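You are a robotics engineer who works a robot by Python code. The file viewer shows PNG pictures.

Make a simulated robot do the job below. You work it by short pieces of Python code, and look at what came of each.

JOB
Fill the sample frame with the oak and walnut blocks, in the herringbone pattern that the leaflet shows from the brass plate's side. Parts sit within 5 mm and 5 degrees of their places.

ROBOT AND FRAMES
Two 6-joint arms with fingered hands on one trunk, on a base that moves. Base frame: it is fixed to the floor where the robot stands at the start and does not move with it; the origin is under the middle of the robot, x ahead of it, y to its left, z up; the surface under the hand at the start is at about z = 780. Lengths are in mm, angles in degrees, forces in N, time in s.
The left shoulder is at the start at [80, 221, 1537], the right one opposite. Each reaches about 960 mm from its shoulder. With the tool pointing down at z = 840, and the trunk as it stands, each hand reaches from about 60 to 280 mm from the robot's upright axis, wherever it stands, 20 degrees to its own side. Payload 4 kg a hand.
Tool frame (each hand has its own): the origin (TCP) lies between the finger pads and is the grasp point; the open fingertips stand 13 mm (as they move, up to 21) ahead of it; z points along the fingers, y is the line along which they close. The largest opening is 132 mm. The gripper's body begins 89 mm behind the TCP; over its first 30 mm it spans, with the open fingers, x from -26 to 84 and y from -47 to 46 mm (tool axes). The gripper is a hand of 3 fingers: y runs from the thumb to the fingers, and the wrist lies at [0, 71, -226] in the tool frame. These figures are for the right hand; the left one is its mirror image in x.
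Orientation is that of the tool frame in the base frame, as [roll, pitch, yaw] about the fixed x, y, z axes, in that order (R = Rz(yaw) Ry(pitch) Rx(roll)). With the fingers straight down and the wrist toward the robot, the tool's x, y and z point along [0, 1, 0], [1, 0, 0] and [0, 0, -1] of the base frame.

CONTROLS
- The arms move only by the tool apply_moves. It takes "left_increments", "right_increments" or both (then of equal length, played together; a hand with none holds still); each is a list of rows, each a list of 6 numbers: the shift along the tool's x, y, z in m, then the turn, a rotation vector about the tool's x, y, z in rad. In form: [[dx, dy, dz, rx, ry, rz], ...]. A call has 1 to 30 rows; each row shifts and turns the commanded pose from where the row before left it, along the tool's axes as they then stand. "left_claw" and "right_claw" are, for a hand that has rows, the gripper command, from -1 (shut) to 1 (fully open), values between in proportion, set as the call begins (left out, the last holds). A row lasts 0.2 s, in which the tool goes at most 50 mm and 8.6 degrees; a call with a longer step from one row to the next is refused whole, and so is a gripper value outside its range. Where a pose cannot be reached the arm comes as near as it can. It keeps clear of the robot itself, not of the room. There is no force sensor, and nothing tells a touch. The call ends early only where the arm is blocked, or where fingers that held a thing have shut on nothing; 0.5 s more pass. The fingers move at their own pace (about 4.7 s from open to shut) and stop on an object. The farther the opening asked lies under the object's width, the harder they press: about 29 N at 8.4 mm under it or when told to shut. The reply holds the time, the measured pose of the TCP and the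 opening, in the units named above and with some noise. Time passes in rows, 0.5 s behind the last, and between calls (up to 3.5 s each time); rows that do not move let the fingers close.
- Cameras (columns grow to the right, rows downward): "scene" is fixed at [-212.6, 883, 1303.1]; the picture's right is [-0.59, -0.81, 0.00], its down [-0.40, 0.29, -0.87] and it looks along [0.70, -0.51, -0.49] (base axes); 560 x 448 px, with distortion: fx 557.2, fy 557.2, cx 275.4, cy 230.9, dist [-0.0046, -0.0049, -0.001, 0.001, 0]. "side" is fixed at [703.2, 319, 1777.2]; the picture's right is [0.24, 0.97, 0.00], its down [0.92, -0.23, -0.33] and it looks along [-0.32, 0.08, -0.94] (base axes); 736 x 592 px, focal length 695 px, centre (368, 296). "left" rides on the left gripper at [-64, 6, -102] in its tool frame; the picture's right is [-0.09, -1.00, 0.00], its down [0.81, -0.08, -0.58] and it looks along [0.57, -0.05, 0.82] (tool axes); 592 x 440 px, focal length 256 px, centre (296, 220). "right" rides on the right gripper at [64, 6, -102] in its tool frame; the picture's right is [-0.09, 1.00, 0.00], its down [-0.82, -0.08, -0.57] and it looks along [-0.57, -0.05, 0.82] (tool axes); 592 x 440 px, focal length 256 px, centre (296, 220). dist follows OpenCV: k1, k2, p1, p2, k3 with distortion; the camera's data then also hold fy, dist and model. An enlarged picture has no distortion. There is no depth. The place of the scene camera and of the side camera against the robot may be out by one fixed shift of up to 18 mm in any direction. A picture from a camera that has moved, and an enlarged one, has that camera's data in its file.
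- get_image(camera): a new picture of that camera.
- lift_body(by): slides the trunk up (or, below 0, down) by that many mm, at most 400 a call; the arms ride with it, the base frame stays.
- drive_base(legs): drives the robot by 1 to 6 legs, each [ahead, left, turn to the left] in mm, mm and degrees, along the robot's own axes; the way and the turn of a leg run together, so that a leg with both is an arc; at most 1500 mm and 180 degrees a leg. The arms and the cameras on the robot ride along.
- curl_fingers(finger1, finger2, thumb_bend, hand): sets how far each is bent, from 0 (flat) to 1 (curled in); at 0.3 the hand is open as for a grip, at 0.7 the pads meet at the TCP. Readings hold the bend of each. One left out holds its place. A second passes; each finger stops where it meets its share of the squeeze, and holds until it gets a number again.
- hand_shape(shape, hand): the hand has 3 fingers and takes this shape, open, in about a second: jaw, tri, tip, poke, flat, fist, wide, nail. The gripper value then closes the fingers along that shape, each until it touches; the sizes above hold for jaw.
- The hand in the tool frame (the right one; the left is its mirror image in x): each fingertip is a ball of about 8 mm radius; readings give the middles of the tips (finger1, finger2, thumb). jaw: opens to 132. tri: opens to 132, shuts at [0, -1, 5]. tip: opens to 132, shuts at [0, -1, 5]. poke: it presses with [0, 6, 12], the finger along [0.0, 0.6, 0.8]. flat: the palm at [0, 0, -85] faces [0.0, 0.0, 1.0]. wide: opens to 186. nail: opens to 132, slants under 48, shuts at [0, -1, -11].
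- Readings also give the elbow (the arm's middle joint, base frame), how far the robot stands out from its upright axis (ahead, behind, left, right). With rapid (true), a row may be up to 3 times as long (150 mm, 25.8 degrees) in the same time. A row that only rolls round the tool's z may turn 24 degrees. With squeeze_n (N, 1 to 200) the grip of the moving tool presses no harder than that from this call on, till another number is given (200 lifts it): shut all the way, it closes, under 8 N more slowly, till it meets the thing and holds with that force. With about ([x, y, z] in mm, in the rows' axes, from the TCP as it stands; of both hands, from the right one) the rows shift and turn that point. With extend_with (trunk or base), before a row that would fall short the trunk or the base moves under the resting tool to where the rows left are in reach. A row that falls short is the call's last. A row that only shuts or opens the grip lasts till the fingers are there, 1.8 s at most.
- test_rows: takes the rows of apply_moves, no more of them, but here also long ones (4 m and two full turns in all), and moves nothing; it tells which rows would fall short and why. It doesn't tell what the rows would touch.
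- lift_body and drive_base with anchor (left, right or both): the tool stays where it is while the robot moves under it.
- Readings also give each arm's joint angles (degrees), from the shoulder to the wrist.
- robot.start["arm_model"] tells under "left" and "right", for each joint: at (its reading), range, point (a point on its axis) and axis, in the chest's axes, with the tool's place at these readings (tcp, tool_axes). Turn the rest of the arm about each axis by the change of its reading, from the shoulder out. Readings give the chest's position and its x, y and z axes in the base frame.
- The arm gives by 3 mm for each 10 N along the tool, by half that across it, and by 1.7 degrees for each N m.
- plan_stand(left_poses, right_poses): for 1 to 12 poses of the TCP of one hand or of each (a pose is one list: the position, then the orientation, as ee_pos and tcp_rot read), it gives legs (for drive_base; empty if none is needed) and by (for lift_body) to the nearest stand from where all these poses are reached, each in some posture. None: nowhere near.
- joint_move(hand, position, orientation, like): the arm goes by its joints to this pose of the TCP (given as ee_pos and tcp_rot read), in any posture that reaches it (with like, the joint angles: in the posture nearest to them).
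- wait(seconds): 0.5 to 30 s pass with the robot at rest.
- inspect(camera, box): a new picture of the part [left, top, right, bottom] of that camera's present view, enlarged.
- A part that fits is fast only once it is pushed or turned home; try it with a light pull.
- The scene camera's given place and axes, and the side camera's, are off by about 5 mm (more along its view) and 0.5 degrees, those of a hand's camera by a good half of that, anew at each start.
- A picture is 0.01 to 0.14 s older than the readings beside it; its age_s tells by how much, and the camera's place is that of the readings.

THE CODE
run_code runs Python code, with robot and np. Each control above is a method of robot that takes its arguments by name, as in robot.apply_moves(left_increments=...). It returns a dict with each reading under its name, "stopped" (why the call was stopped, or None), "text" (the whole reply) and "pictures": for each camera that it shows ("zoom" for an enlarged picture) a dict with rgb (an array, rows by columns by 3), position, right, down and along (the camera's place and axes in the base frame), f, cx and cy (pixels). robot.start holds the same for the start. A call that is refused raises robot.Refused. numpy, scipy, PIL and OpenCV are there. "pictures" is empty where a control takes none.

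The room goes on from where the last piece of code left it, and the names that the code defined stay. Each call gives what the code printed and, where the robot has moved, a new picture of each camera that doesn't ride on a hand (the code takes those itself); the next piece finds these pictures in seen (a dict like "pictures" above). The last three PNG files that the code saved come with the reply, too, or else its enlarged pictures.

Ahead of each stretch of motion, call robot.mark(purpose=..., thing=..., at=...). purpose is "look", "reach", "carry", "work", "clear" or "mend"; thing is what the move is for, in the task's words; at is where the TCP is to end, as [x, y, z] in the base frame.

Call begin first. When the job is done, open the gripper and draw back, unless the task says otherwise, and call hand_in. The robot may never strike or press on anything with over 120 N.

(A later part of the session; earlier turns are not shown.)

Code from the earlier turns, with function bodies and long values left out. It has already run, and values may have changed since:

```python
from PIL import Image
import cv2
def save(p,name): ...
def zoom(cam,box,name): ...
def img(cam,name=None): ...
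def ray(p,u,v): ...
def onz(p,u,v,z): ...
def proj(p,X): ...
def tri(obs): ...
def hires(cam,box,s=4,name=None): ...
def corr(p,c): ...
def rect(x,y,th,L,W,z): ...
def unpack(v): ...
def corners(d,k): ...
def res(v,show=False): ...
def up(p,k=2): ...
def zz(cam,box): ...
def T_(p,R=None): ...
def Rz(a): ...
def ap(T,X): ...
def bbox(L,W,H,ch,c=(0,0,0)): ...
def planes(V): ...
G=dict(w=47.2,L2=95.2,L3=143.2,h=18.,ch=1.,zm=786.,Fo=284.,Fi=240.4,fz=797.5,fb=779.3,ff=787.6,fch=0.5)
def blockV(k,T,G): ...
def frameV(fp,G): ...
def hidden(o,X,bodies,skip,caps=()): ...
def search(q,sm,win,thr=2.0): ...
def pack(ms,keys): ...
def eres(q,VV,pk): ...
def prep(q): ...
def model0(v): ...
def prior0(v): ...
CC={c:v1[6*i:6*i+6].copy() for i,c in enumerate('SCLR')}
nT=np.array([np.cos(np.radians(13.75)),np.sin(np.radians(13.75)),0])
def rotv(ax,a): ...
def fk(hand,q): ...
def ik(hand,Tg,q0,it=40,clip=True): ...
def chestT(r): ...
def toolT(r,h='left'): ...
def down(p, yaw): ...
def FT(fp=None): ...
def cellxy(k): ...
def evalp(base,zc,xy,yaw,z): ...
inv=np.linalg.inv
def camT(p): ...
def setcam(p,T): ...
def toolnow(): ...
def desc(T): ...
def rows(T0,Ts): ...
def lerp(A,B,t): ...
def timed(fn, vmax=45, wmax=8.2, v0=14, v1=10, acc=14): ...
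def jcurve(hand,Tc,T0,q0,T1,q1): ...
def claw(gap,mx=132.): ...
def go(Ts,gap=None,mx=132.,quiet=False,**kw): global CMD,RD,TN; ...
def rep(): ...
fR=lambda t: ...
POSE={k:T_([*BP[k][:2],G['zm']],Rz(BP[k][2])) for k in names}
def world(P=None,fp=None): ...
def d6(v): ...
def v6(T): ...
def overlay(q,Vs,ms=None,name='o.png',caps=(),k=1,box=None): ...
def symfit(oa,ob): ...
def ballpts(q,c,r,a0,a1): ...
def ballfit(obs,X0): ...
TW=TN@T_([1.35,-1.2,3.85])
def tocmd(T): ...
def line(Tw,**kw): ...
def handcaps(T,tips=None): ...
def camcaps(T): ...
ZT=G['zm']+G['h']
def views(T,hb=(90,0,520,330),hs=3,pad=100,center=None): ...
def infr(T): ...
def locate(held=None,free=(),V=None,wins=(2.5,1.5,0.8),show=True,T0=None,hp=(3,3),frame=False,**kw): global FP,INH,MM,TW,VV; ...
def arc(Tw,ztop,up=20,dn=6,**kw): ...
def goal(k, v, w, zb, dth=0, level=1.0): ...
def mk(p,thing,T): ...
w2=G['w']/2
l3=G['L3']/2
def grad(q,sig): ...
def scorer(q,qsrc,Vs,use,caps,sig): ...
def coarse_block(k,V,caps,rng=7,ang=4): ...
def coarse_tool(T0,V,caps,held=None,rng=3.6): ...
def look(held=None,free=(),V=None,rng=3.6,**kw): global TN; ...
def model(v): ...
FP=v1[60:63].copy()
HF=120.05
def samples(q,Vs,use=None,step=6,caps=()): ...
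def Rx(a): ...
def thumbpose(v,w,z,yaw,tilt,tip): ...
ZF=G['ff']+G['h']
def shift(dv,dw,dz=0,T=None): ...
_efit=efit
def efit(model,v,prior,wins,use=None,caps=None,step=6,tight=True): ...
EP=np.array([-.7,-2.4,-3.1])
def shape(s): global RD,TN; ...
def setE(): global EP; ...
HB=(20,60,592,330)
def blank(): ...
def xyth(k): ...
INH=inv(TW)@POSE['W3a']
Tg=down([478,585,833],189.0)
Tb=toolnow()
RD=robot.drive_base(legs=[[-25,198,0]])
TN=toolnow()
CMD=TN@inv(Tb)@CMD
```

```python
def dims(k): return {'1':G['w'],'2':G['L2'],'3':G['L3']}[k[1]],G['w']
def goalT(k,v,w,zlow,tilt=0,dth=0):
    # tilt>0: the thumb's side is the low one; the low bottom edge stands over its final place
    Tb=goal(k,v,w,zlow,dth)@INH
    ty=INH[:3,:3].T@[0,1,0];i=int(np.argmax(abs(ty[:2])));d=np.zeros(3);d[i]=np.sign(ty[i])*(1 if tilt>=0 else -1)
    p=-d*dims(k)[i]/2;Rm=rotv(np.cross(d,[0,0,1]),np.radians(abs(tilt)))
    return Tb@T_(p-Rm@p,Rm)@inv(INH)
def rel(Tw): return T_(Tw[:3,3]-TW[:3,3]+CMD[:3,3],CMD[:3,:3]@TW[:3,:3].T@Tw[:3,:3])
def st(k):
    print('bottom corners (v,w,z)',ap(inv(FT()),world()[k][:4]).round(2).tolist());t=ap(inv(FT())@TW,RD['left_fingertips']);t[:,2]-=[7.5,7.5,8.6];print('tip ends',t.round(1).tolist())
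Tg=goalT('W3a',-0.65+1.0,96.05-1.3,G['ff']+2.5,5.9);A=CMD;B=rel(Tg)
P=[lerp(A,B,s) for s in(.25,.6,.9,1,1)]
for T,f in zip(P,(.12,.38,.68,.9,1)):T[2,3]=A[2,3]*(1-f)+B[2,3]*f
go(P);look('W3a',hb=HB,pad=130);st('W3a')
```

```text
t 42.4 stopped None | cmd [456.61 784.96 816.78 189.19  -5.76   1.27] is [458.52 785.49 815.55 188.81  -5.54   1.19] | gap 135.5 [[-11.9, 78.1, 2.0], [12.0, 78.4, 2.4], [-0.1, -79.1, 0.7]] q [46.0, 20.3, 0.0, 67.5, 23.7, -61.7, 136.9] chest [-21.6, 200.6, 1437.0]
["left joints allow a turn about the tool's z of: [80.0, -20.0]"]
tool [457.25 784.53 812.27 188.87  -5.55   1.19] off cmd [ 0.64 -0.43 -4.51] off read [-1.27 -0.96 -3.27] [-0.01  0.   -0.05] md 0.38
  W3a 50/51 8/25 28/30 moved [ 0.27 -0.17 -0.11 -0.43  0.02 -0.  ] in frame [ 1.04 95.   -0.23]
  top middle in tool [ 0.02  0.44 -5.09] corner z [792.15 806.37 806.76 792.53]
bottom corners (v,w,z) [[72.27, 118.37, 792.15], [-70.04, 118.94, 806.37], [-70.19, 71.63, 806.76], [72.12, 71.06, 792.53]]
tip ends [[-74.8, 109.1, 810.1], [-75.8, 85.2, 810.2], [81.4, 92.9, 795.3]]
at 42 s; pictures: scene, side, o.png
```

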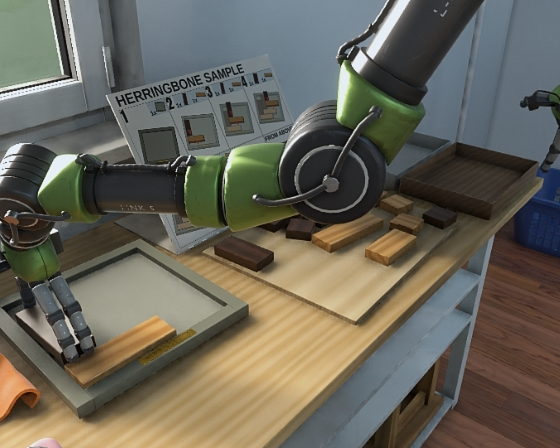

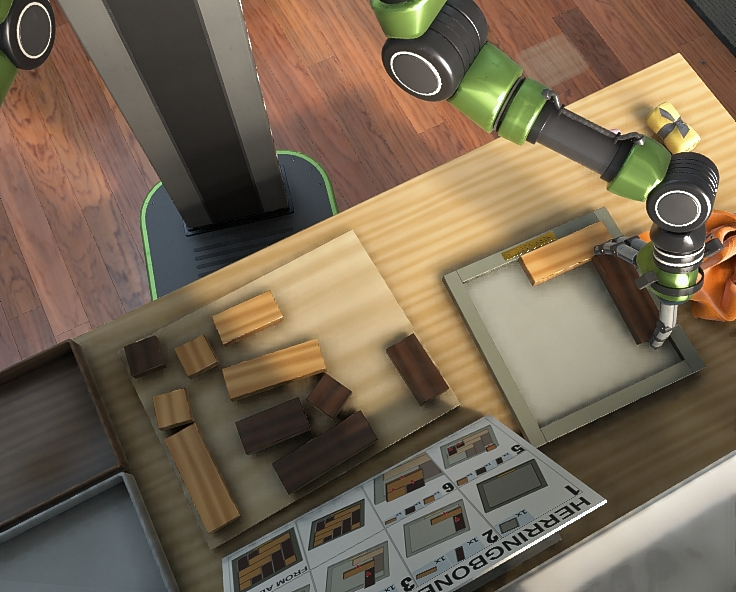

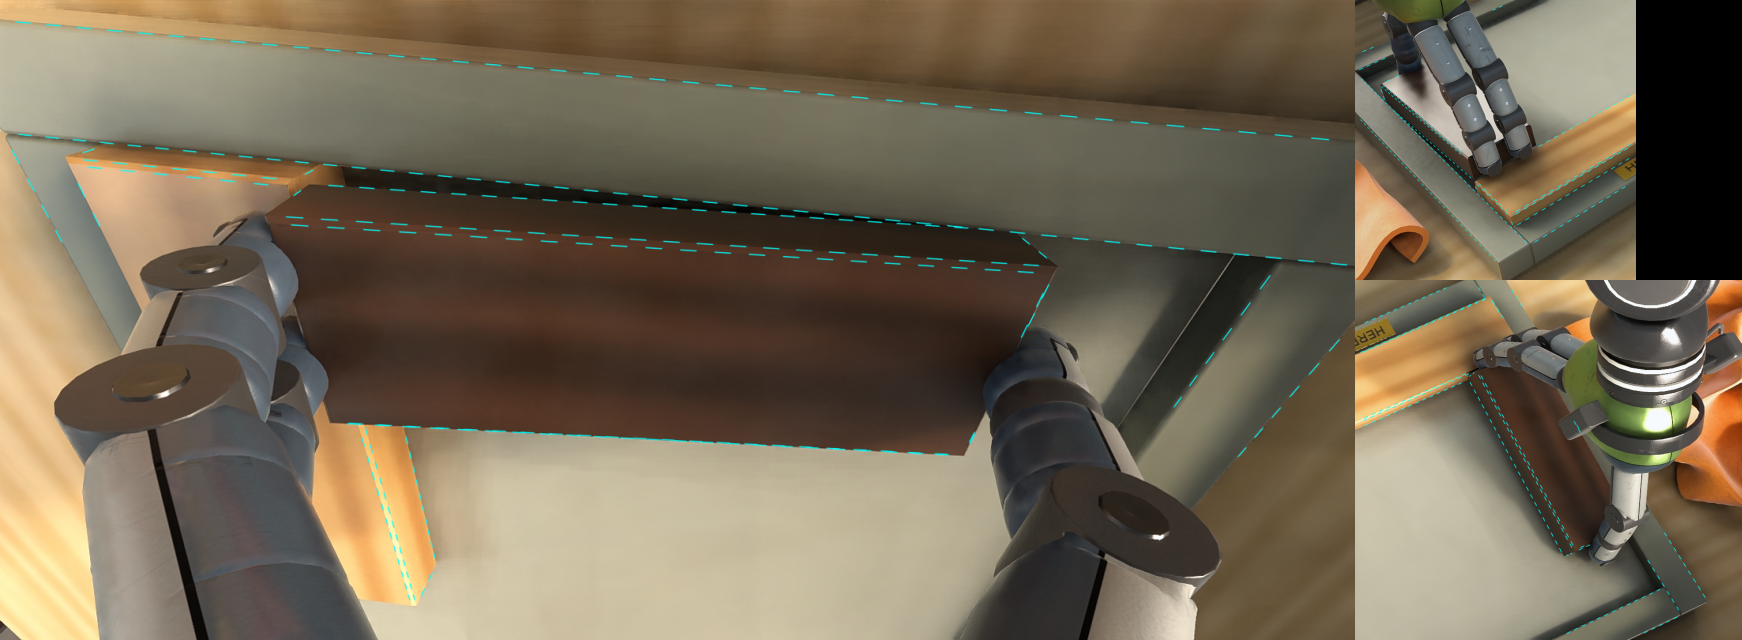

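```python
Tg=goalT('W3a',-0.65-0.3,96.05,G['ff']+0.4,5.95);B=rel(Tg);go([lerp(CMD,B,.6),B]);look('W3a',hb=HB,pad=130,show=False);st('W3a');blank()
```

```text
t 43.3 stopped None | cmd [454.91 785.62 815.18 189.42  -6.01   0.81] is [456.19 786.3  813.   189.32  -5.94   0.87] | gap 135.5 [[-11.9, 78.1, 2.0], [12.0, 78.4, 2.4], [-0.1, -79.1, 0.7]] q [45.9, 20.2, 0.0, 67.4, 23.0, -61.5, 137.5] chest [-21.7, 200.6, 1437.0]
["left joints allow a turn about the tool's z of: [80.0, -20.0]"]
tool [455.08 785.08 810.48 189.39  -5.95   0.87] off cmd [ 0.17 -0.53 -4.7 ] off read [-1.11 -1.22 -2.52] [-0.01  0.01 -0.07] md 0.44
  W3a 40/41 6/16 29/30 moved [-0.04 -0.02 -0.01  0.    0.01 -0.03] in frame [-1.12 95.97  0.27]
  top middle in tool [ 0.04  0.48 -5.08] corner z [789.99 805.22 805.33 790.1 ]
bottom corners (v,w,z) [[69.86, 119.96, 789.99], [-72.34, 119.3, 805.22], [-72.11, 71.99, 805.33], [70.09, 72.64, 790.1]]
tip ends [[-76.9, 109.3, 808.9], [-77.7, 85.4, 808.9], [79.3, 94.6, 793.0]]
at 43 s; pictures: scene, side, o.png
```

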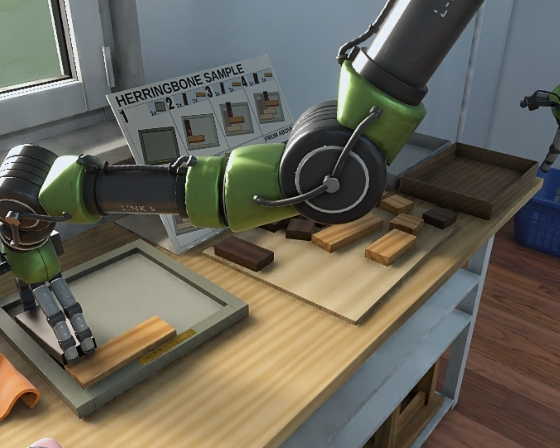

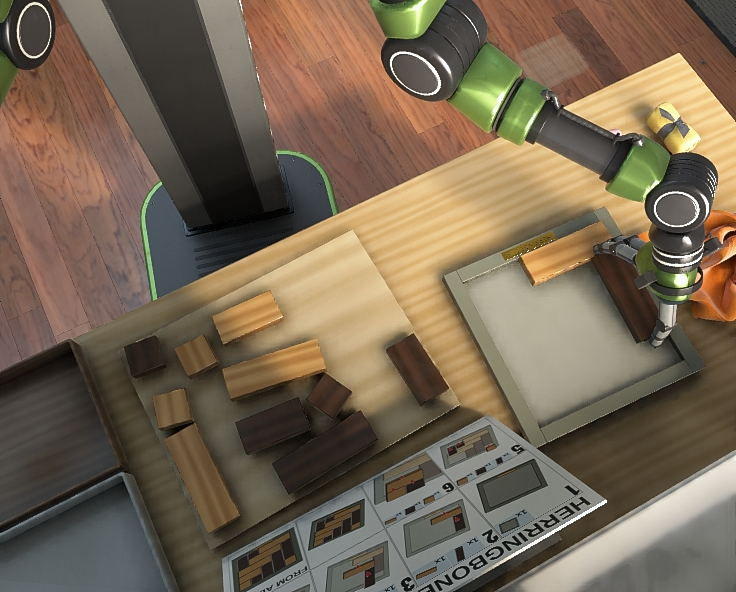

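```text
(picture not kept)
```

```python
def flat(k,z=None):
    x,y,th=xyth(k);POSE[k]=T_([x,y,G['ff'] if z is None else z],Rz(th))
mk('clear','long walnut block',T_([0,0,30])@TW)
go([CMD],gap=152,mx=186);flat('W3a');PLACED=['O3a','W3a'];look(free=PLACED,hb=HB,pad=150,center=[440,740,815])
```

```text
t 44.5 stopped None | cmd [454.91 785.62 815.18 189.42  -6.01   0.81] is [456.31 786.55 813.37 189.32  -5.92   0.84] | gap 154.2 [[-11.9, 83.9, -0.7], [11.3, 84.9, -1.0], [-0.4, -86.1, -1.7]] q [45.9, 20.3, 0.0, 67.4, 23.0, -61.5, 137.5] chest [-21.7, 200.5, 1437.0]
["left joints allow a turn about the tool's z of: [80.0, -20.0]"]
coarse O3a [0. 0. 0.]
coarse W3a [ 0.   0.  -0.5]
tool [455.18 785.07 810.94 189.34  -5.94   0.84] off cmd [ 0.27 -0.55 -4.25] off read [-1.13 -1.48 -2.43] [-0.01 -0.   -0.02] md 0.38
  O3a 17/17 23/23 48/49 moved [0.   0.2  0.03] in frame [-96.41  48.08   0.12]
  W3a 36/39 3/5 41/44 moved [0.19 0.14 0.24] in frame [-0.93 96.11  0.01]
at 44 s; pictures: scene, side, o.png
```

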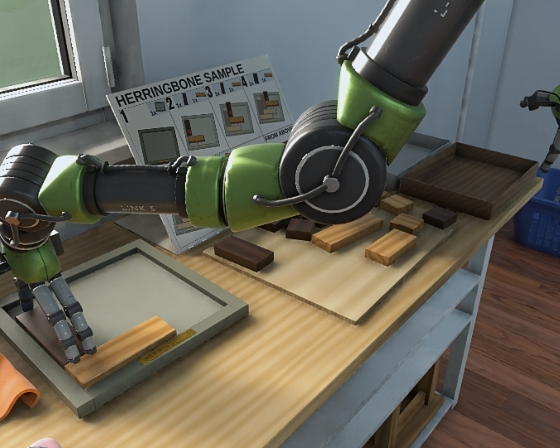

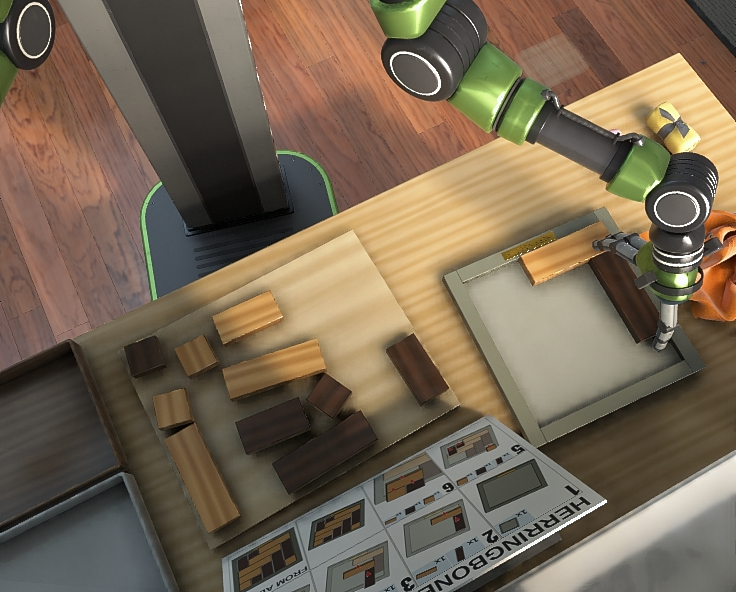

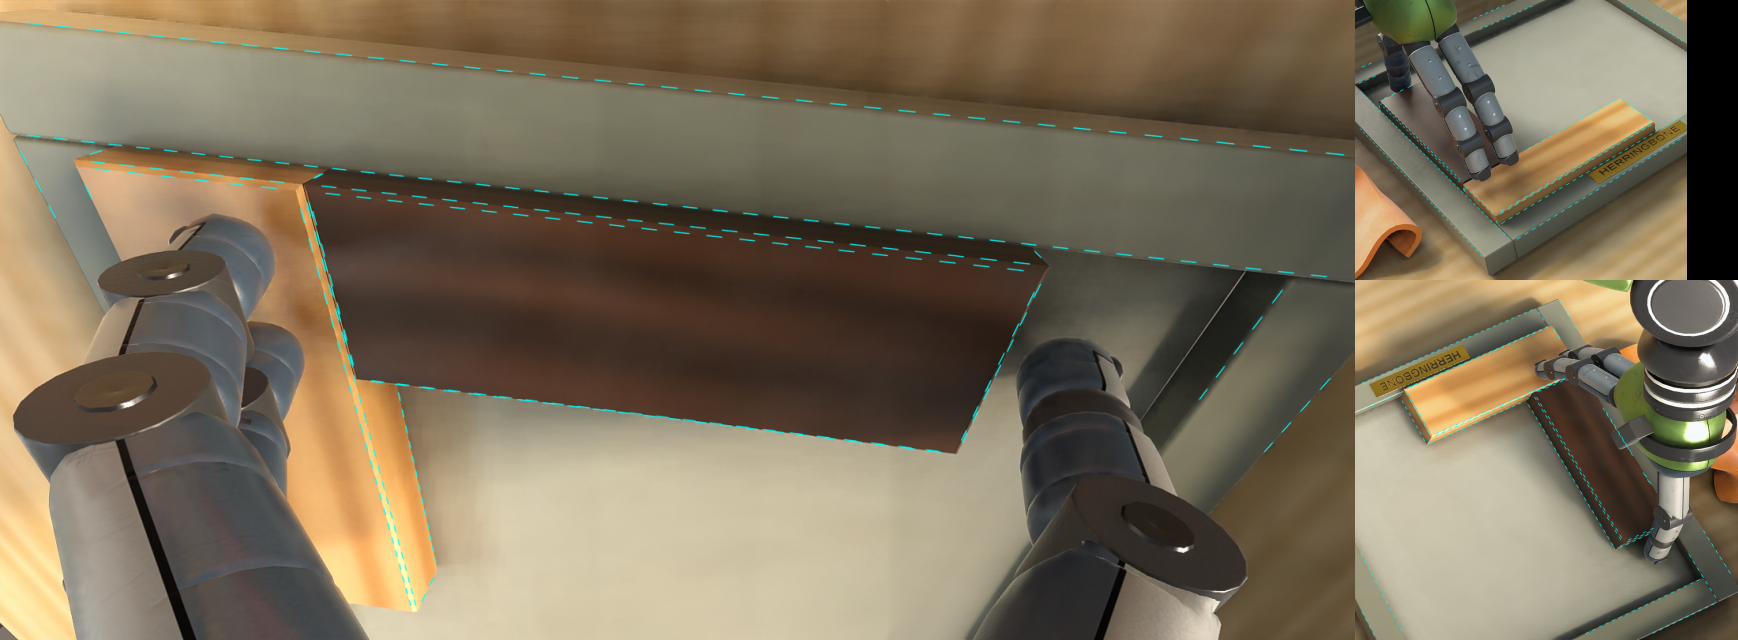

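```python
LA=np.array([574.07,534.08,780.64]);LU=np.array([672.97,128.24,781.14])-LA;LV=np.array([720.16,569.74,1040.97])-LA
def leafclear(Ts,tips=None):
    m=1e9
    for T in Ts:
        T=T_(EP)@T
        for c,r in handcaps(T,tips)+camcaps(T):
            d=c-LA;q=np.clip(d@LU/(LU@LU),0,1)*LU+np.clip(d@LV/(LV@LV),0,1)*LV;m=min(m,np.linalg.norm(d-q)-r)
    return round(m,1)
def arc(Tw,ztop,up=20,dn=6,bow=0,**kw):
    A=CMD;B=tocmd(Tw);zt=ztop-EP[2];a=A[:3,3];b=B[:3,3];Lh=np.linalg.norm((b-a)[:2]);r=min(70/Lh,.5)
    za=min(a[2]+up,zt);zb=min(b[2]+dn,zt)
    def fn(t):
        i=min(int(t*5),4);u=t*5-i
        s,z=[(0,a[2]+(za-a[2])*u),(r*u*u,zt-(zt-za)*(1-u)**2),(r+(1-2*r)*u,zt),(1-r*(1-u)**2,zt-(zt-zb)*u*u),(1,zb+(b[2]-zb)*u)][i]
        T=lerp(A,B,s);T[2,3]=z;T[:3,3]-=nT*bow*4*s*(1-s);return T
    return timed(fn,**{**dict(v0=7,v1=6,acc=10),**kw})
def check(P):
    q=RD['left_joint angles'];m=99;Tc=chestT(RD)
    for T in P:
        q,e,mg=ik('left',inv(Tc)@T,q,clip=False);m=min(m,mg if e<1 else -99,q[3]-20)
    lc=leafclear(P);print('rows',len(P),'joint margin',round(m,1),'leaflet',lc);return m>1 and lc>8 and len(P)<=30
EP=np.array([0,-1,-3.8]);Tg=down([*xyth('W3b')[:2],818],xyth('W3b')[2]+180);P=arc(Tg,842,up=18,dn=4,bow=35)
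print(check(P+[tocmd(T_([0,0,-20])@Tg)]))
if check(P):
    mk('reach','long walnut block',T_([0,0,-20])@Tg);go(P);look(free=['W3b'],hb=HB,pad=120);print(ap(inv(TW)@POSE['W3b'],[0,0,18]))
```

```text
rows 17 joint margin 33.0 leaflet 30.4
True
rows 16 joint margin 33.0 leaflet 39.5
t 49.0 stopped None | cmd [571.02 295.49 821.8  107.47   0.     0.  ] is [570.26 296.32 818.57 107.61  -0.09  -0.11] | gap 152.2 [[-11.9, 83.9, -0.7], [11.3, 84.9, -1.0], [0.0, -84.8, -1.9]] q [-6.3, 18.1, 0.0, 70.5, 37.7, -73.8, 107.9] chest [-22.1, 197.7, 1438.2]
["left joints allow a turn about the tool's z of: [290.0, -50.0]"]
coarse W3b [0. 0. 0.]
tool [569.61 295.69 816.93 107.59  -0.05  -0.12] off cmd [-1.42  0.19 -4.87] off read [-0.65 -0.64 -1.63] [ 0.04 -0.    0.03] md 0.19
  W3b 53/64 35/42 13/13 moved [-0.03  0.   -0.  ] in frame [  25.65 -407.46    7.  ]
[-0.97 -1.54 12.26]
at 49 s; pictures: scene, side, o.png
```

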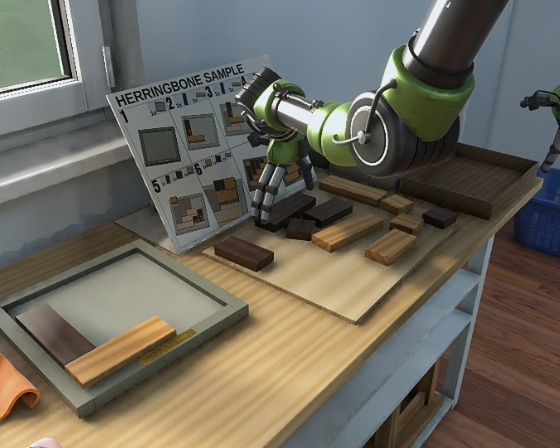

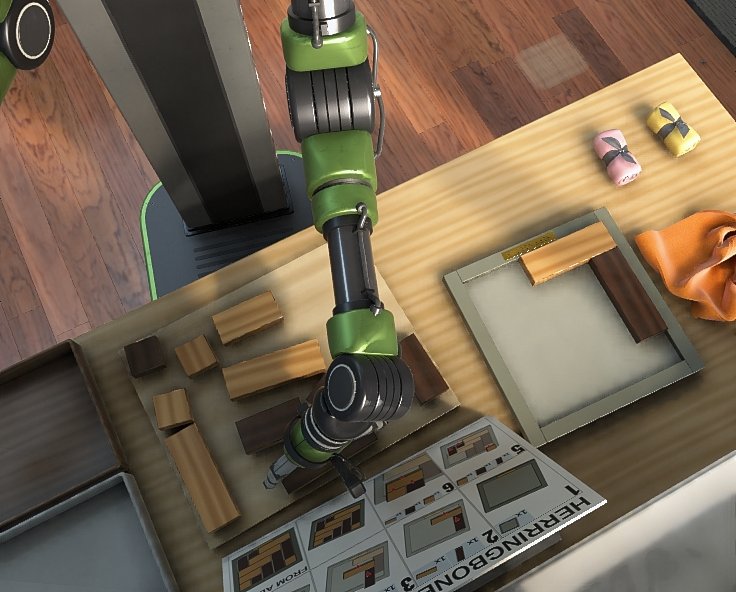

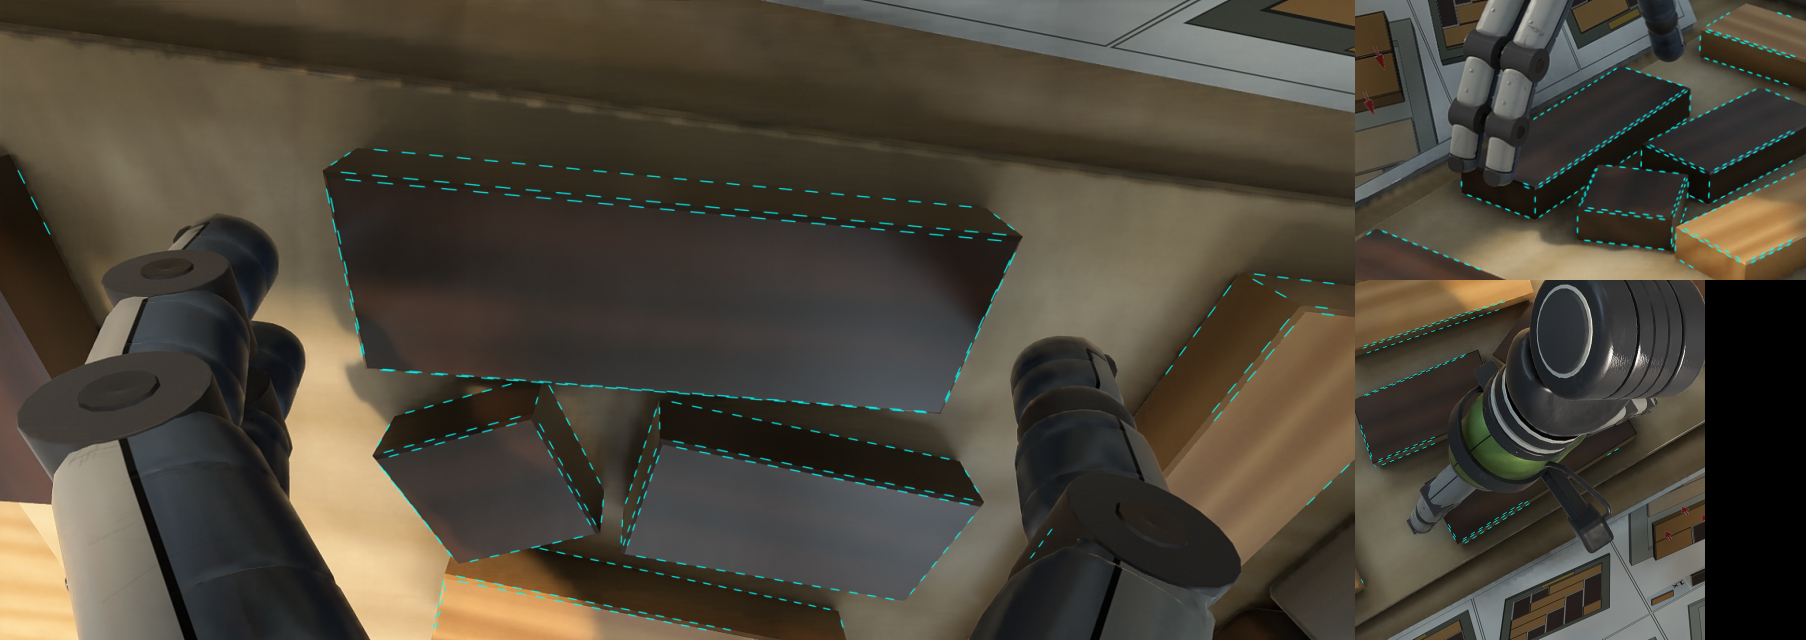

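```python
DN=np.array([-.8,-1.,-2.5])
def grip(k,Tg,gap,mx=132.,**kw):
    global INH
    go(line(Tg,v0=6,v1=4,acc=4));go([CMD],gap=gap,mx=mx);INH=inv(Tg)@POSE[k];look(k,show=False,**kw);blank();print('tip middles below top',ZT-ap(TW,RD['left_fingertips'])[:,2])
grip('W3b',down([*xyth('W3b')[:2],798.0],xyth('W3b')[2]+180),125,186,hb=HB,pad=110)
```

```text
t 49.9 stopped None | cmd [572.43 294.33 802.87 107.46  -0.     0.  ] is [571.45 294.93 801.89 107.56  -0.09  -0.  ] | gap 152.2 [[-11.9, 83.9, -0.7], [11.3, 84.9, -1.0], [0.0, -84.8, -1.9]] q [-6.4, 19.1, 0.0, 65.9, 38.4, -70.9, 105.6] chest [-22.0, 197.7, 1438.2]
["left joints allow a turn about the tool's z of: [90.0, -50.0]"]
t 51.1 stopped None | cmd [572.43 294.33 802.87 107.46  -0.     0.  ] is [571.99 294.76 802.29 107.59   0.23  -0.04] | gap 146.0 [[-12.1, 77.7, 1.4], [11.6, 79.0, 2.8], [-0.2, -79.0, 0.4]] q [-6.3, 19.1, 0.0, 66.1, 38.7, -70.9, 105.5] chest [-22.3, 197.5, 1438.2]
["left joints allow a turn about the tool's z of: [90.0, -50.0]"]
tool [572.11 294.4  798.96 107.58   0.25  -0.05] off cmd [-0.32  0.07 -3.91] off read [ 0.12 -0.36 -3.32] [ 0.01 -0.01  0.01] md 0.11
  W3b 53/54 27/29 10/10 moved [-0.69 -1.05 -1.03 -0.1   0.3  -0.1 ] in frame [  25.59 -407.28    7.01]
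  top middle in tool [ 1.02  0.6  -5.66] corner z [786.52 786.64 786.68 786.56]
tip middles below top [7.46 8.88 5.79]
at 51 s; pictures: scene, side, o.png
```

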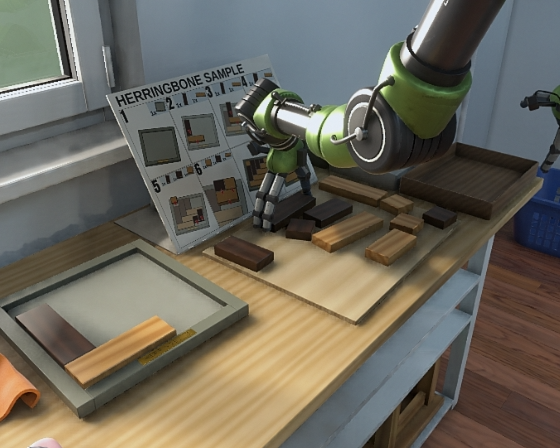

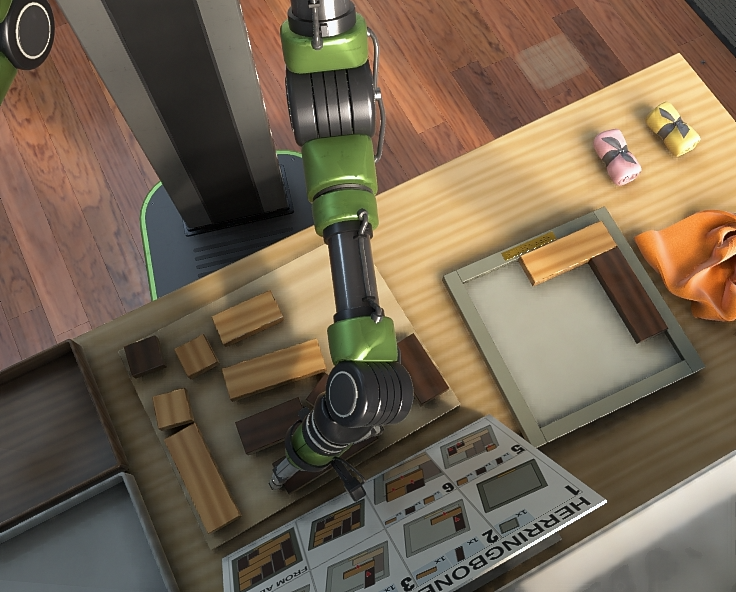

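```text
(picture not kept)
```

```python
YAW=190.4;V4=(HF-l3-0.4,96.11-G['w']-0.4)
mk('carry','long walnut block',goal('W3b',*V4,G['ff']+3))
go([shift(0,0,3),shift(0,0,7),shift(0,0,12)]);z0=ap(INH,[0,0,18])[2];look('W3b',hb=HB,pad=110,wins=(4,2.5,1.2,.7),show=False);blank()
if RD['stopped'] is None and abs(ap(INH,[0,0,18])[2]-z0)<0.8:
    EP=np.array([0.2,-.8,-4.5]);Tg=goalT('W3b',V4[0]-1.5,V4[1]-1.5,ZF+5,-2.6);P=arc(Tg,838,up=14,dn=0,bow=35,v0=8,v1=6)
    if check(P): go(P);look('W3b',hb=HB,pad=130);st('W3b')
```

```text
t 52.3 stopped None | cmd [572.43 294.33 814.87 107.46  -0.     0.  ] is [572.16 296.15 812.98 107.57  -0.11  -0.01] | gap 135.9 [[-12.1, 77.7, 1.4], [11.6, 79.0, 2.8], [-0.2, -79.0, 0.4]] q [-6.4, 18.8, 0.0, 68.4, 37.9, -72.5, 107.0] chest [-21.9, 197.7, 1438.2]
["left joints allow a turn about the tool's z of: [290.0, -50.0]"]
tool [572.17 294.71 809.29 107.56  -0.07  -0.04] off cmd [-0.27  0.38 -5.58] off read [ 0.01 -1.44 -3.69] [ 0.03 -0.03  0.01] md 0.2
  W3b 51/54 38/39 9/9 moved [-0.19  0.02 -0.11  0.07  0.12  0.01] in frame [  25.69 -406.73    6.99]
  top middle in tool [ 1.02  0.75 -5.55] corner z [796.22 797.44 797.43 796.21]
rows 14 joint margin 29.7 leaflet 19.6
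t 55.7 stopped None | cmd [508.88 746.97 833.31 190.56   3.01  -0.03] is [508.82 750.09 830.62 190.58   2.79   0.  ] | gap 146.3 [[-12.1, 77.7, 1.4], [11.6, 78.0, 3.4], [-0.2, -79.0, 0.4]] q [40.3, 16.8, 0.0, 73.8, 24.6, -54.2, 142.4] chest [-22.1, 200.3, 1438.2]
["left joints allow a turn about the tool's z of: [130.0, -20.0]"]
tool [508.81 747.49 828.5  190.57   2.82   0.01] off cmd [-0.07  0.51 -4.81] off read [-0.01 -2.61 -2.12] [0.03 0.   0.01] md 0.32
  W3b 54/54 21/26 28/28 moved [ 0.45  0.01 -0.08  0.26 -0.12  0.  ] in frame [46.95 48.24  0.01]
  top middle in tool [ 1.09  0.34 -5.48] corner z [819.2  812.89 812.7  819.01]
bottom corners (v,w,z) [[118.38, 71.91, 819.2], [-24.49, 71.88, 812.89], [-24.48, 24.57, 812.7], [118.4, 24.6, 819.01]]
tip ends [[-30.8, 61.2, 815.8], [-31.0, 37.5, 813.8], [125.7, 49.6, 823.4]]
at 56 s; pictures: scene, side, o.png
```

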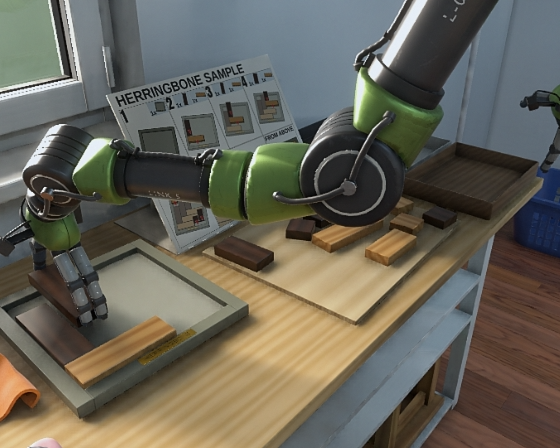

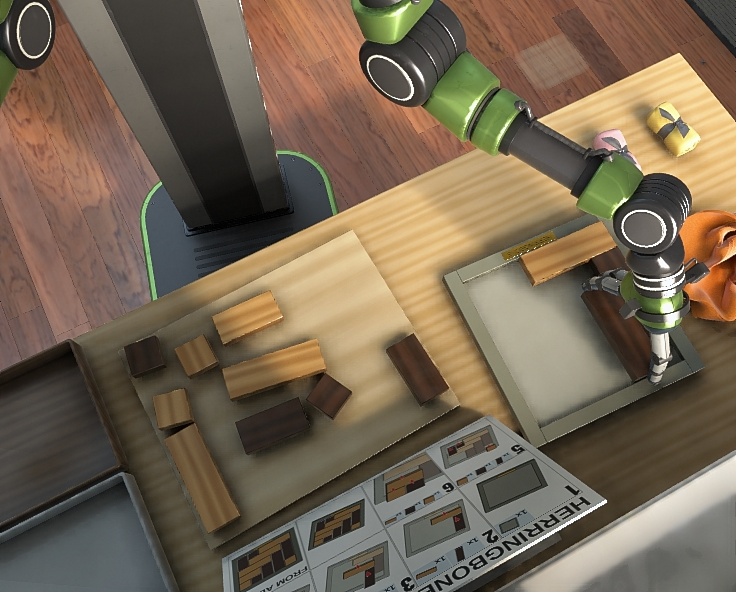

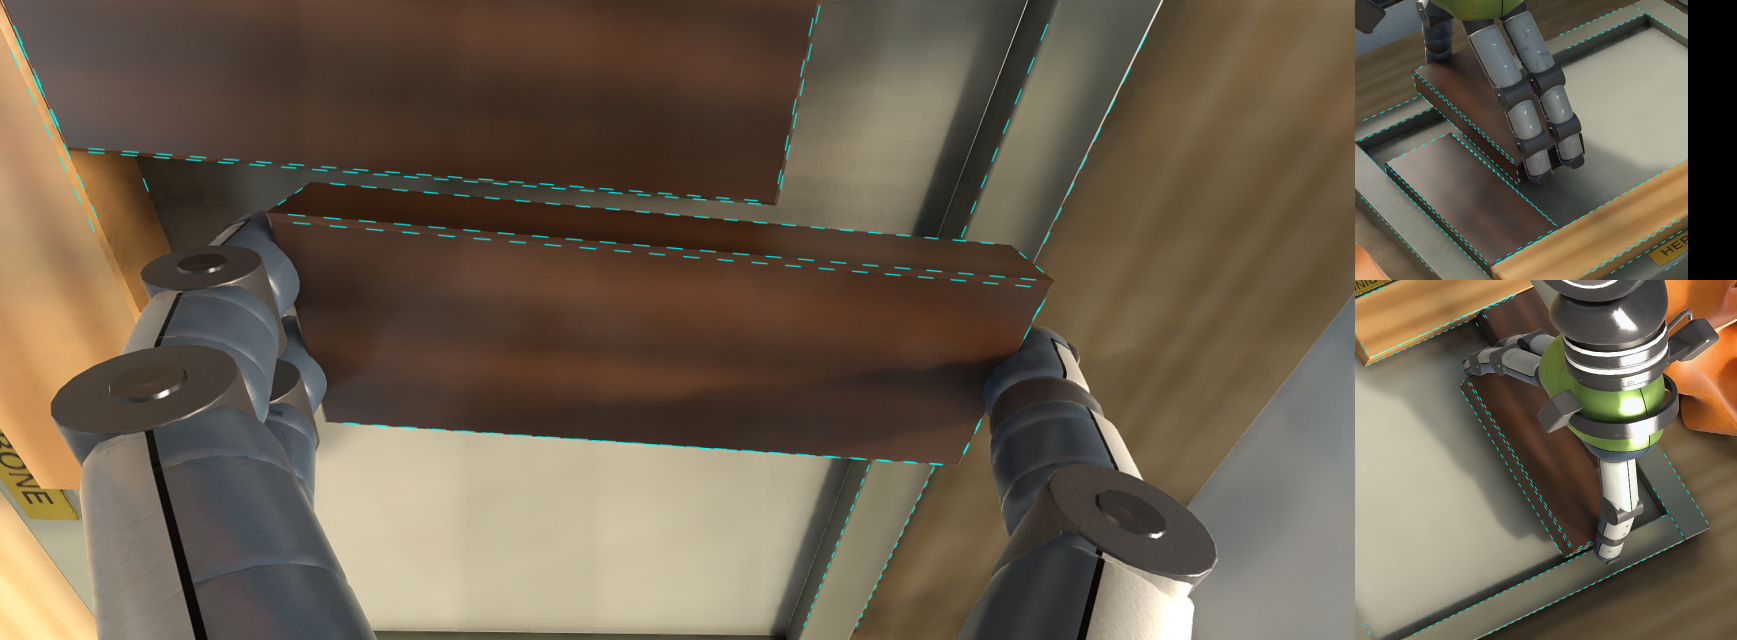

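```python
def lower(Tg,bulge=(0,0),fz=(.12,.36,.64,.86,.97,1),fb=(1,1,1,.7,.2,0),fs=(.1,.3,.5,.7,.92,1)):
    A=CMD;B=rel(Tg);P=[]
    for z,b,s in zip(fz,fb,fs):
        T=shift(bulge[0]*b,bulge[1]*b,0,lerp(A,B,s));T[2,3]=A[2,3]*(1-z)+B[2,3]*z;P.append(T)
    go(P)
lower(goalT('W3b',V4[0],V4[1]-.1,G['ff']+0.2,-2.2),(0,-.8));look('W3b',hb=HB,pad=130,show=False);st('W3b');blank()
```

```text
t 57.9 stopped None | cmd [510.05 747.3  810.35 190.55   2.69   0.2 ] is [510.75 747.94 808.37 190.59   2.53   0.27] | gap 146.3 [[-12.1, 77.7, 1.4], [11.6, 78.0, 3.4], [-0.2, -79.0, 0.4]] q [40.2, 17.8, 0.0, 68.7, 25.8, -50.8, 140.4] chest [-22.1, 200.4, 1438.2]
["left joints allow a turn about the tool's z of: [100.0, -20.0]"]
tool [510.2  746.98 806.05 190.59   2.53   0.25] off cmd [ 0.15 -0.31 -4.3 ] off read [-0.55 -0.96 -2.32] [ 0.   -0.02 -0.01] md 0.45
  W3b 35/36 7/8 28/28 moved [-0.08  0.3   0.3   0.04  0.08 -0.11] in frame [48.07 47.74 -0.08]
  top middle in tool [ 0.81  0.38 -5.78] corner z [796.5  791.13 791.1  796.48]
bottom corners (v,w,z) [[119.56, 71.29, 796.5], [-23.35, 71.49, 791.13], [-23.42, 24.18, 791.1], [119.5, 23.98, 796.48]]
tip ends [[-29.6, 60.4, 793.7], [-29.7, 36.7, 791.8], [127.0, 48.9, 800.5]]
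at 58 s; pictures: scene, side, o.png
```

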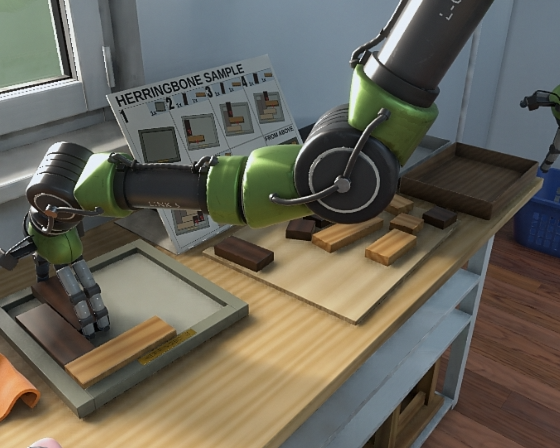

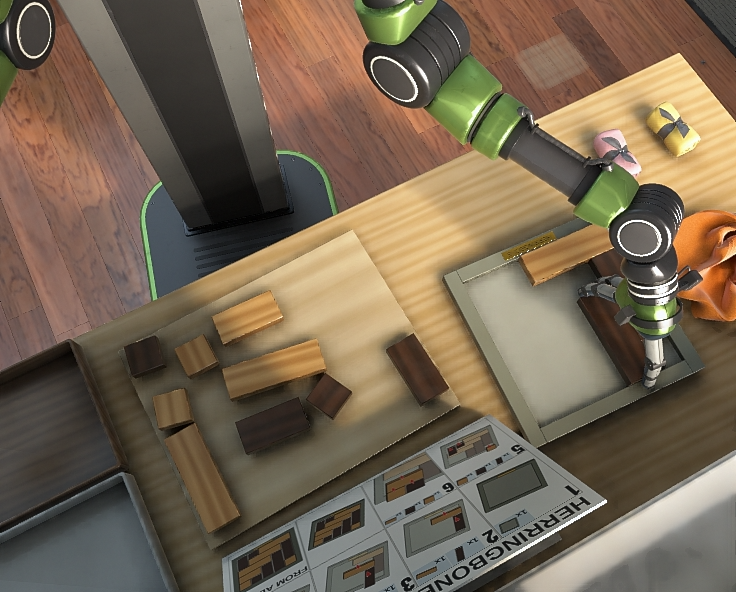

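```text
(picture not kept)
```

```python
go([shift(0,1.1,-.8)])
mk('clear','long walnut block',T_([0,0,30])@TW)
go([CMD],gap=152,mx=186);flat('W3b');PLACED.append('W3b');look(free=PLACED,hb=HB,pad=150,center=[470,730,815])
```

```text
t 58.4 stopped None | cmd [509.85 748.38 809.55 190.55   2.69   0.2 ] is [510.55 750.02 808.12 190.51   2.51   0.32] | gap 146.3 [[-12.1, 77.7, 1.4], [11.6, 78.0, 3.4], [-0.2, -79.0, 0.4]] q [40.3, 17.9, 0.0, 68.4, 25.9, -50.7, 140.3] chest [-22.1, 200.4, 1438.2]
["left joints allow a turn about the tool's z of: [100.0, -20.0]"]
t 59.7 stopped None | cmd [509.85 748.38 809.55 190.55   2.69   0.2 ] is [510.78 749.86 808.   190.52   2.53   0.3 ] | gap 149.1 [[-12.3, 81.5, 0.1], [12.2, 83.3, 0.0], [-0.1, -83.3, -0.2]] q [40.3, 18.0, 0.0, 68.3, 25.9, -50.6, 140.3] chest [-22.3, 200.2, 1438.2]
["left joints allow a turn about the tool's z of: [100.0, -20.0]"]
coarse O3a [0. 0. 0.]
coarse W3a [-0.5  0.   0. ]
coarse W3b [0.5 1.  0. ]
tool [510.68 747.96 805.49 190.52   2.52   0.28] off cmd [ 0.84 -0.42 -4.06] off read [-0.1  -1.9  -2.51] [-0.   -0.02  0.  ] md 0.32
  O3a 1/1 29/31 45/45 moved [-0.08 -0.05 -0.01] in frame [-96.36  48.     0.1 ]
  W3a 26/26 23/28 3/5 moved [-0.02  0.35 -0.  ] in frame [-1.46 96.46  0.01]
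  W3b 41/41 7/10 28/30 moved [-0.21 -0.09 -0.05] in frame [48.36 48.65 -0.13]
at 60 s; pictures: scene, side, o.png
```

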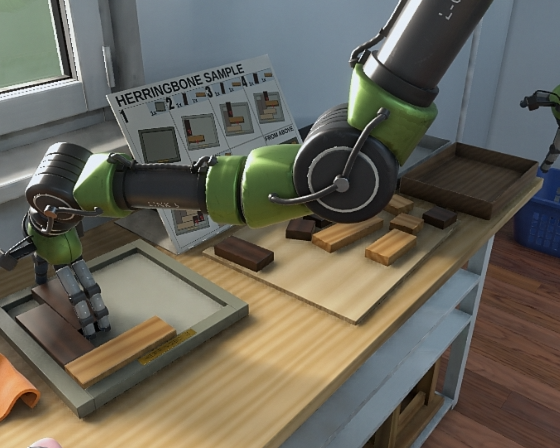

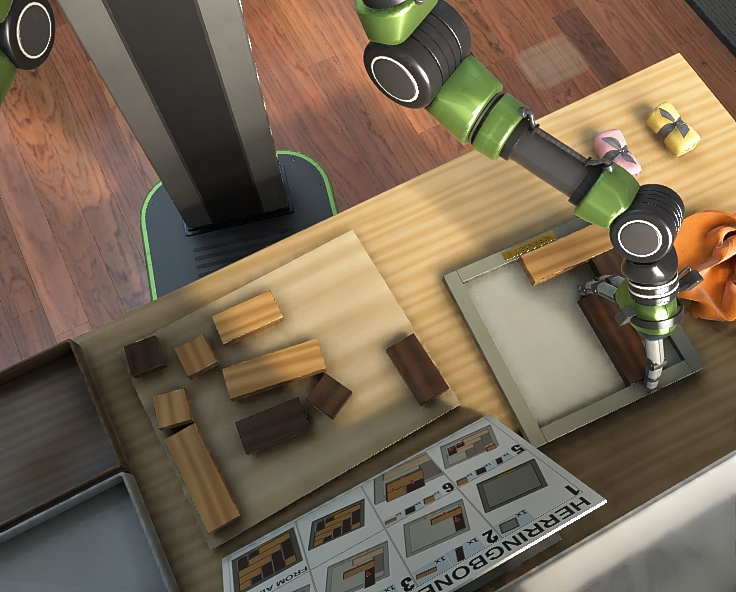

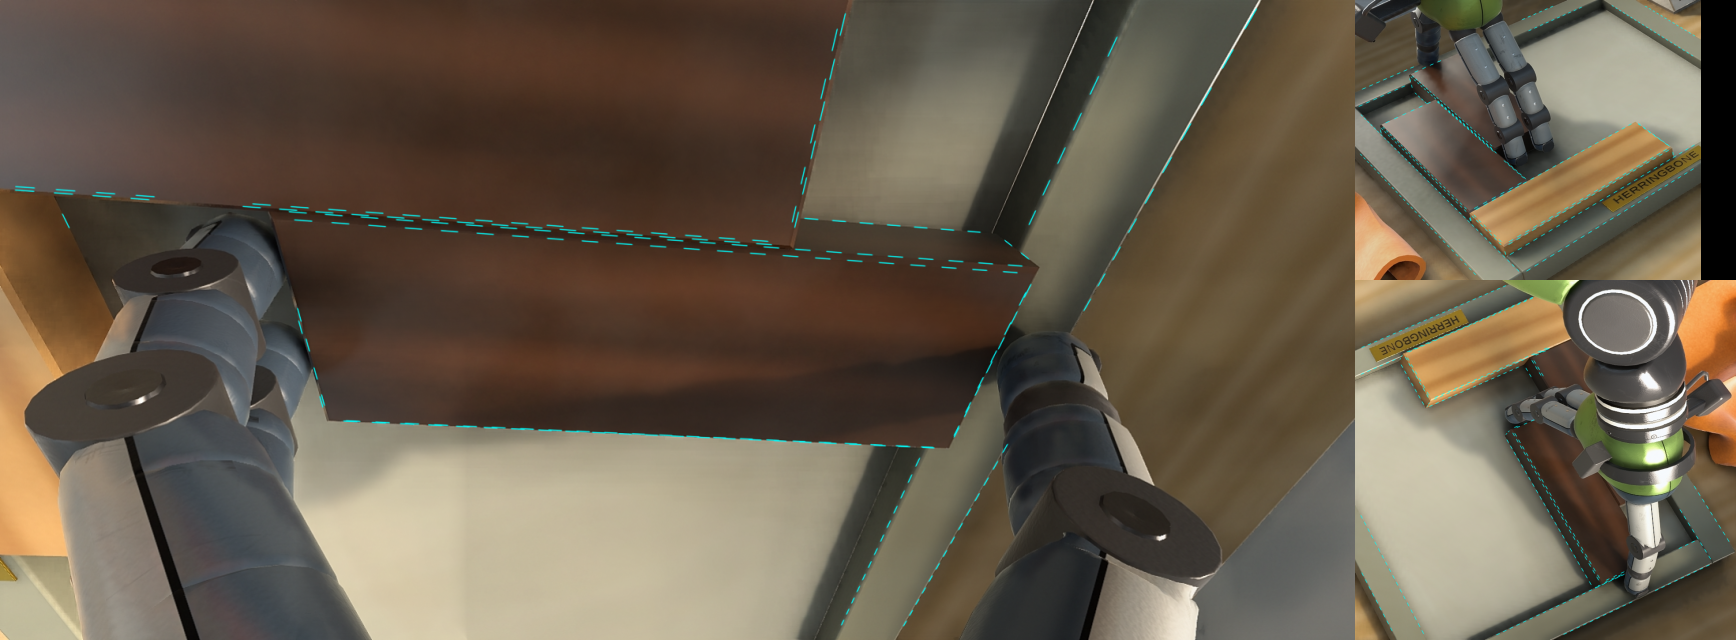

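```python
def survey(keys=None,show=True,coarse=(),frame=False):
    global FP,SV
    keys=list(PLACED if keys is None else keys)
    qs=corr(prep(hires('side',[435,200,710,452],5)),CC['S']);qc=corr(prep(hires('scene',[0,232,255,422],4)),CC['C']);SV=[None,qc,qs]
    for k in coarse: print(k,coarse_block(k,SV,[]))
    def ps(v): return {k:POSE[k]@T_([v[3*i],v[3*i+1],0],Rz(v[3*i+2])) for i,k in enumerate(keys)}
    def model(v): Vs=world(ps(v),FP+v[-3:]);return [(qs,Vs),(qc,Vs)]
    v,sd,mss,md=_efit(model,np.zeros(3*len(keys)+3),lambda v:v/2,[(.8,True),(.45,False),(.3,False)],step=4)
    M=model(v);POSE.update(ps(v));print('frame shift',v[-3:],'md',round(md,2))
    if frame: FP=FP+v[-3:]
    for k in keys:
        c=ap(inv(FT()),world()[k][:4]);print(' ',k,infr(POSE[k]),'v',c[:,0].min().round(2),c[:,0].max().round(2),'w',c[:,1].min().round(2),c[:,1].max().round(2))
    if show: Image.fromarray(topview(qs)).save('top.png')
def topview(q,z=None,s=3,h=135):
    g=np.arange(h,-h,-1/s);vv,ww=np.meshgrid(g,g,indexing='ij')
    P=proj(q,ap(FT(),np.stack([vv.ravel(),ww.ravel(),np.full(vv.size,ZF if z is None else z)],1))).reshape(*vv.shape,2).astype(np.float32)-.5
    return cv2.remap(q['rgb'],P,None,cv2.INTER_CUBIC)
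def reach(k,thing,yaw,zh,zg,gap=None,mx=132.,off=(0,0),up=20,bow=0,ztop=842,**kw):
    global EP,Tg
    EP=np.array([-.3,-.3,-4.5]);Tg=down([*xyth(k)[:2],zg],yaw)@T_([*off,0]);P=arc(T_([0,0,zh-zg])@Tg,ztop,up=up,dn=4,bow=bow)
    if check(P+[tocmd(Tg)]):
        mk('reach',thing,Tg);go(P,gap=gap,mx=mx);look(free=[k],**kw);print('top middle in tool',ap(inv(TW)@POSE[k],[0,0,18]));return True
POSE['W3a']=FT()@T_([-1,96.2,G['ff']],Rz(0))
if reach('O3b','long oak block',xyth('O3b')[2]+180,818,798,bow=15,hb=HB,pad=110): survey()
```

```text
rows 17 joint margin 29.9 leaflet 41.6
t 63.9 stopped None | cmd [439.42 249.03 822.5   94.78  -0.    -0.  ] is [438.97 249.24 819.94  94.76  -0.21   0.23] | gap 151.4 [[-12.5, 82.9, -1.2], [12.6, 83.6, 0.5], [0.2, -85.3, -2.5]] q [-14.7, 1.2, 0.0, 92.5, 37.8, -80.7, 107.6] chest [-23.7, 197.9, 1437.6]
["left joints allow a turn about the tool's z of: [60.0, -50.0]"]
coarse O3b [0. 0. 0.]
tool [438.85 248.36 817.54  94.76  -0.19   0.21] off cmd [-0.57 -0.67 -4.96] off read [-0.12 -0.88 -2.4 ] [ 0.02 -0.03 -0.01] md 0.19
  O3b 57/64 43/53 21/24 moved [-0.03 -0.01 -0.  ] in frame [-112.38 -428.5    -5.69]
top middle in tool [-0.34  0.34 12.87]
frame shift [ 0.08 -0.01 -0.03] md 0.47
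  O3a [-96.41  48.02   0.12] v -120.21 -72.6 w -23.54 119.58
  W3a [-1.07 96.19  0.05] v -72.6 70.47 w 72.47 119.92
  W3b [48.25 48.71 -0.06] v -23.29 119.78 w 24.98 72.45
at 64 s; pictures: scene, side, o.png, top.png
```

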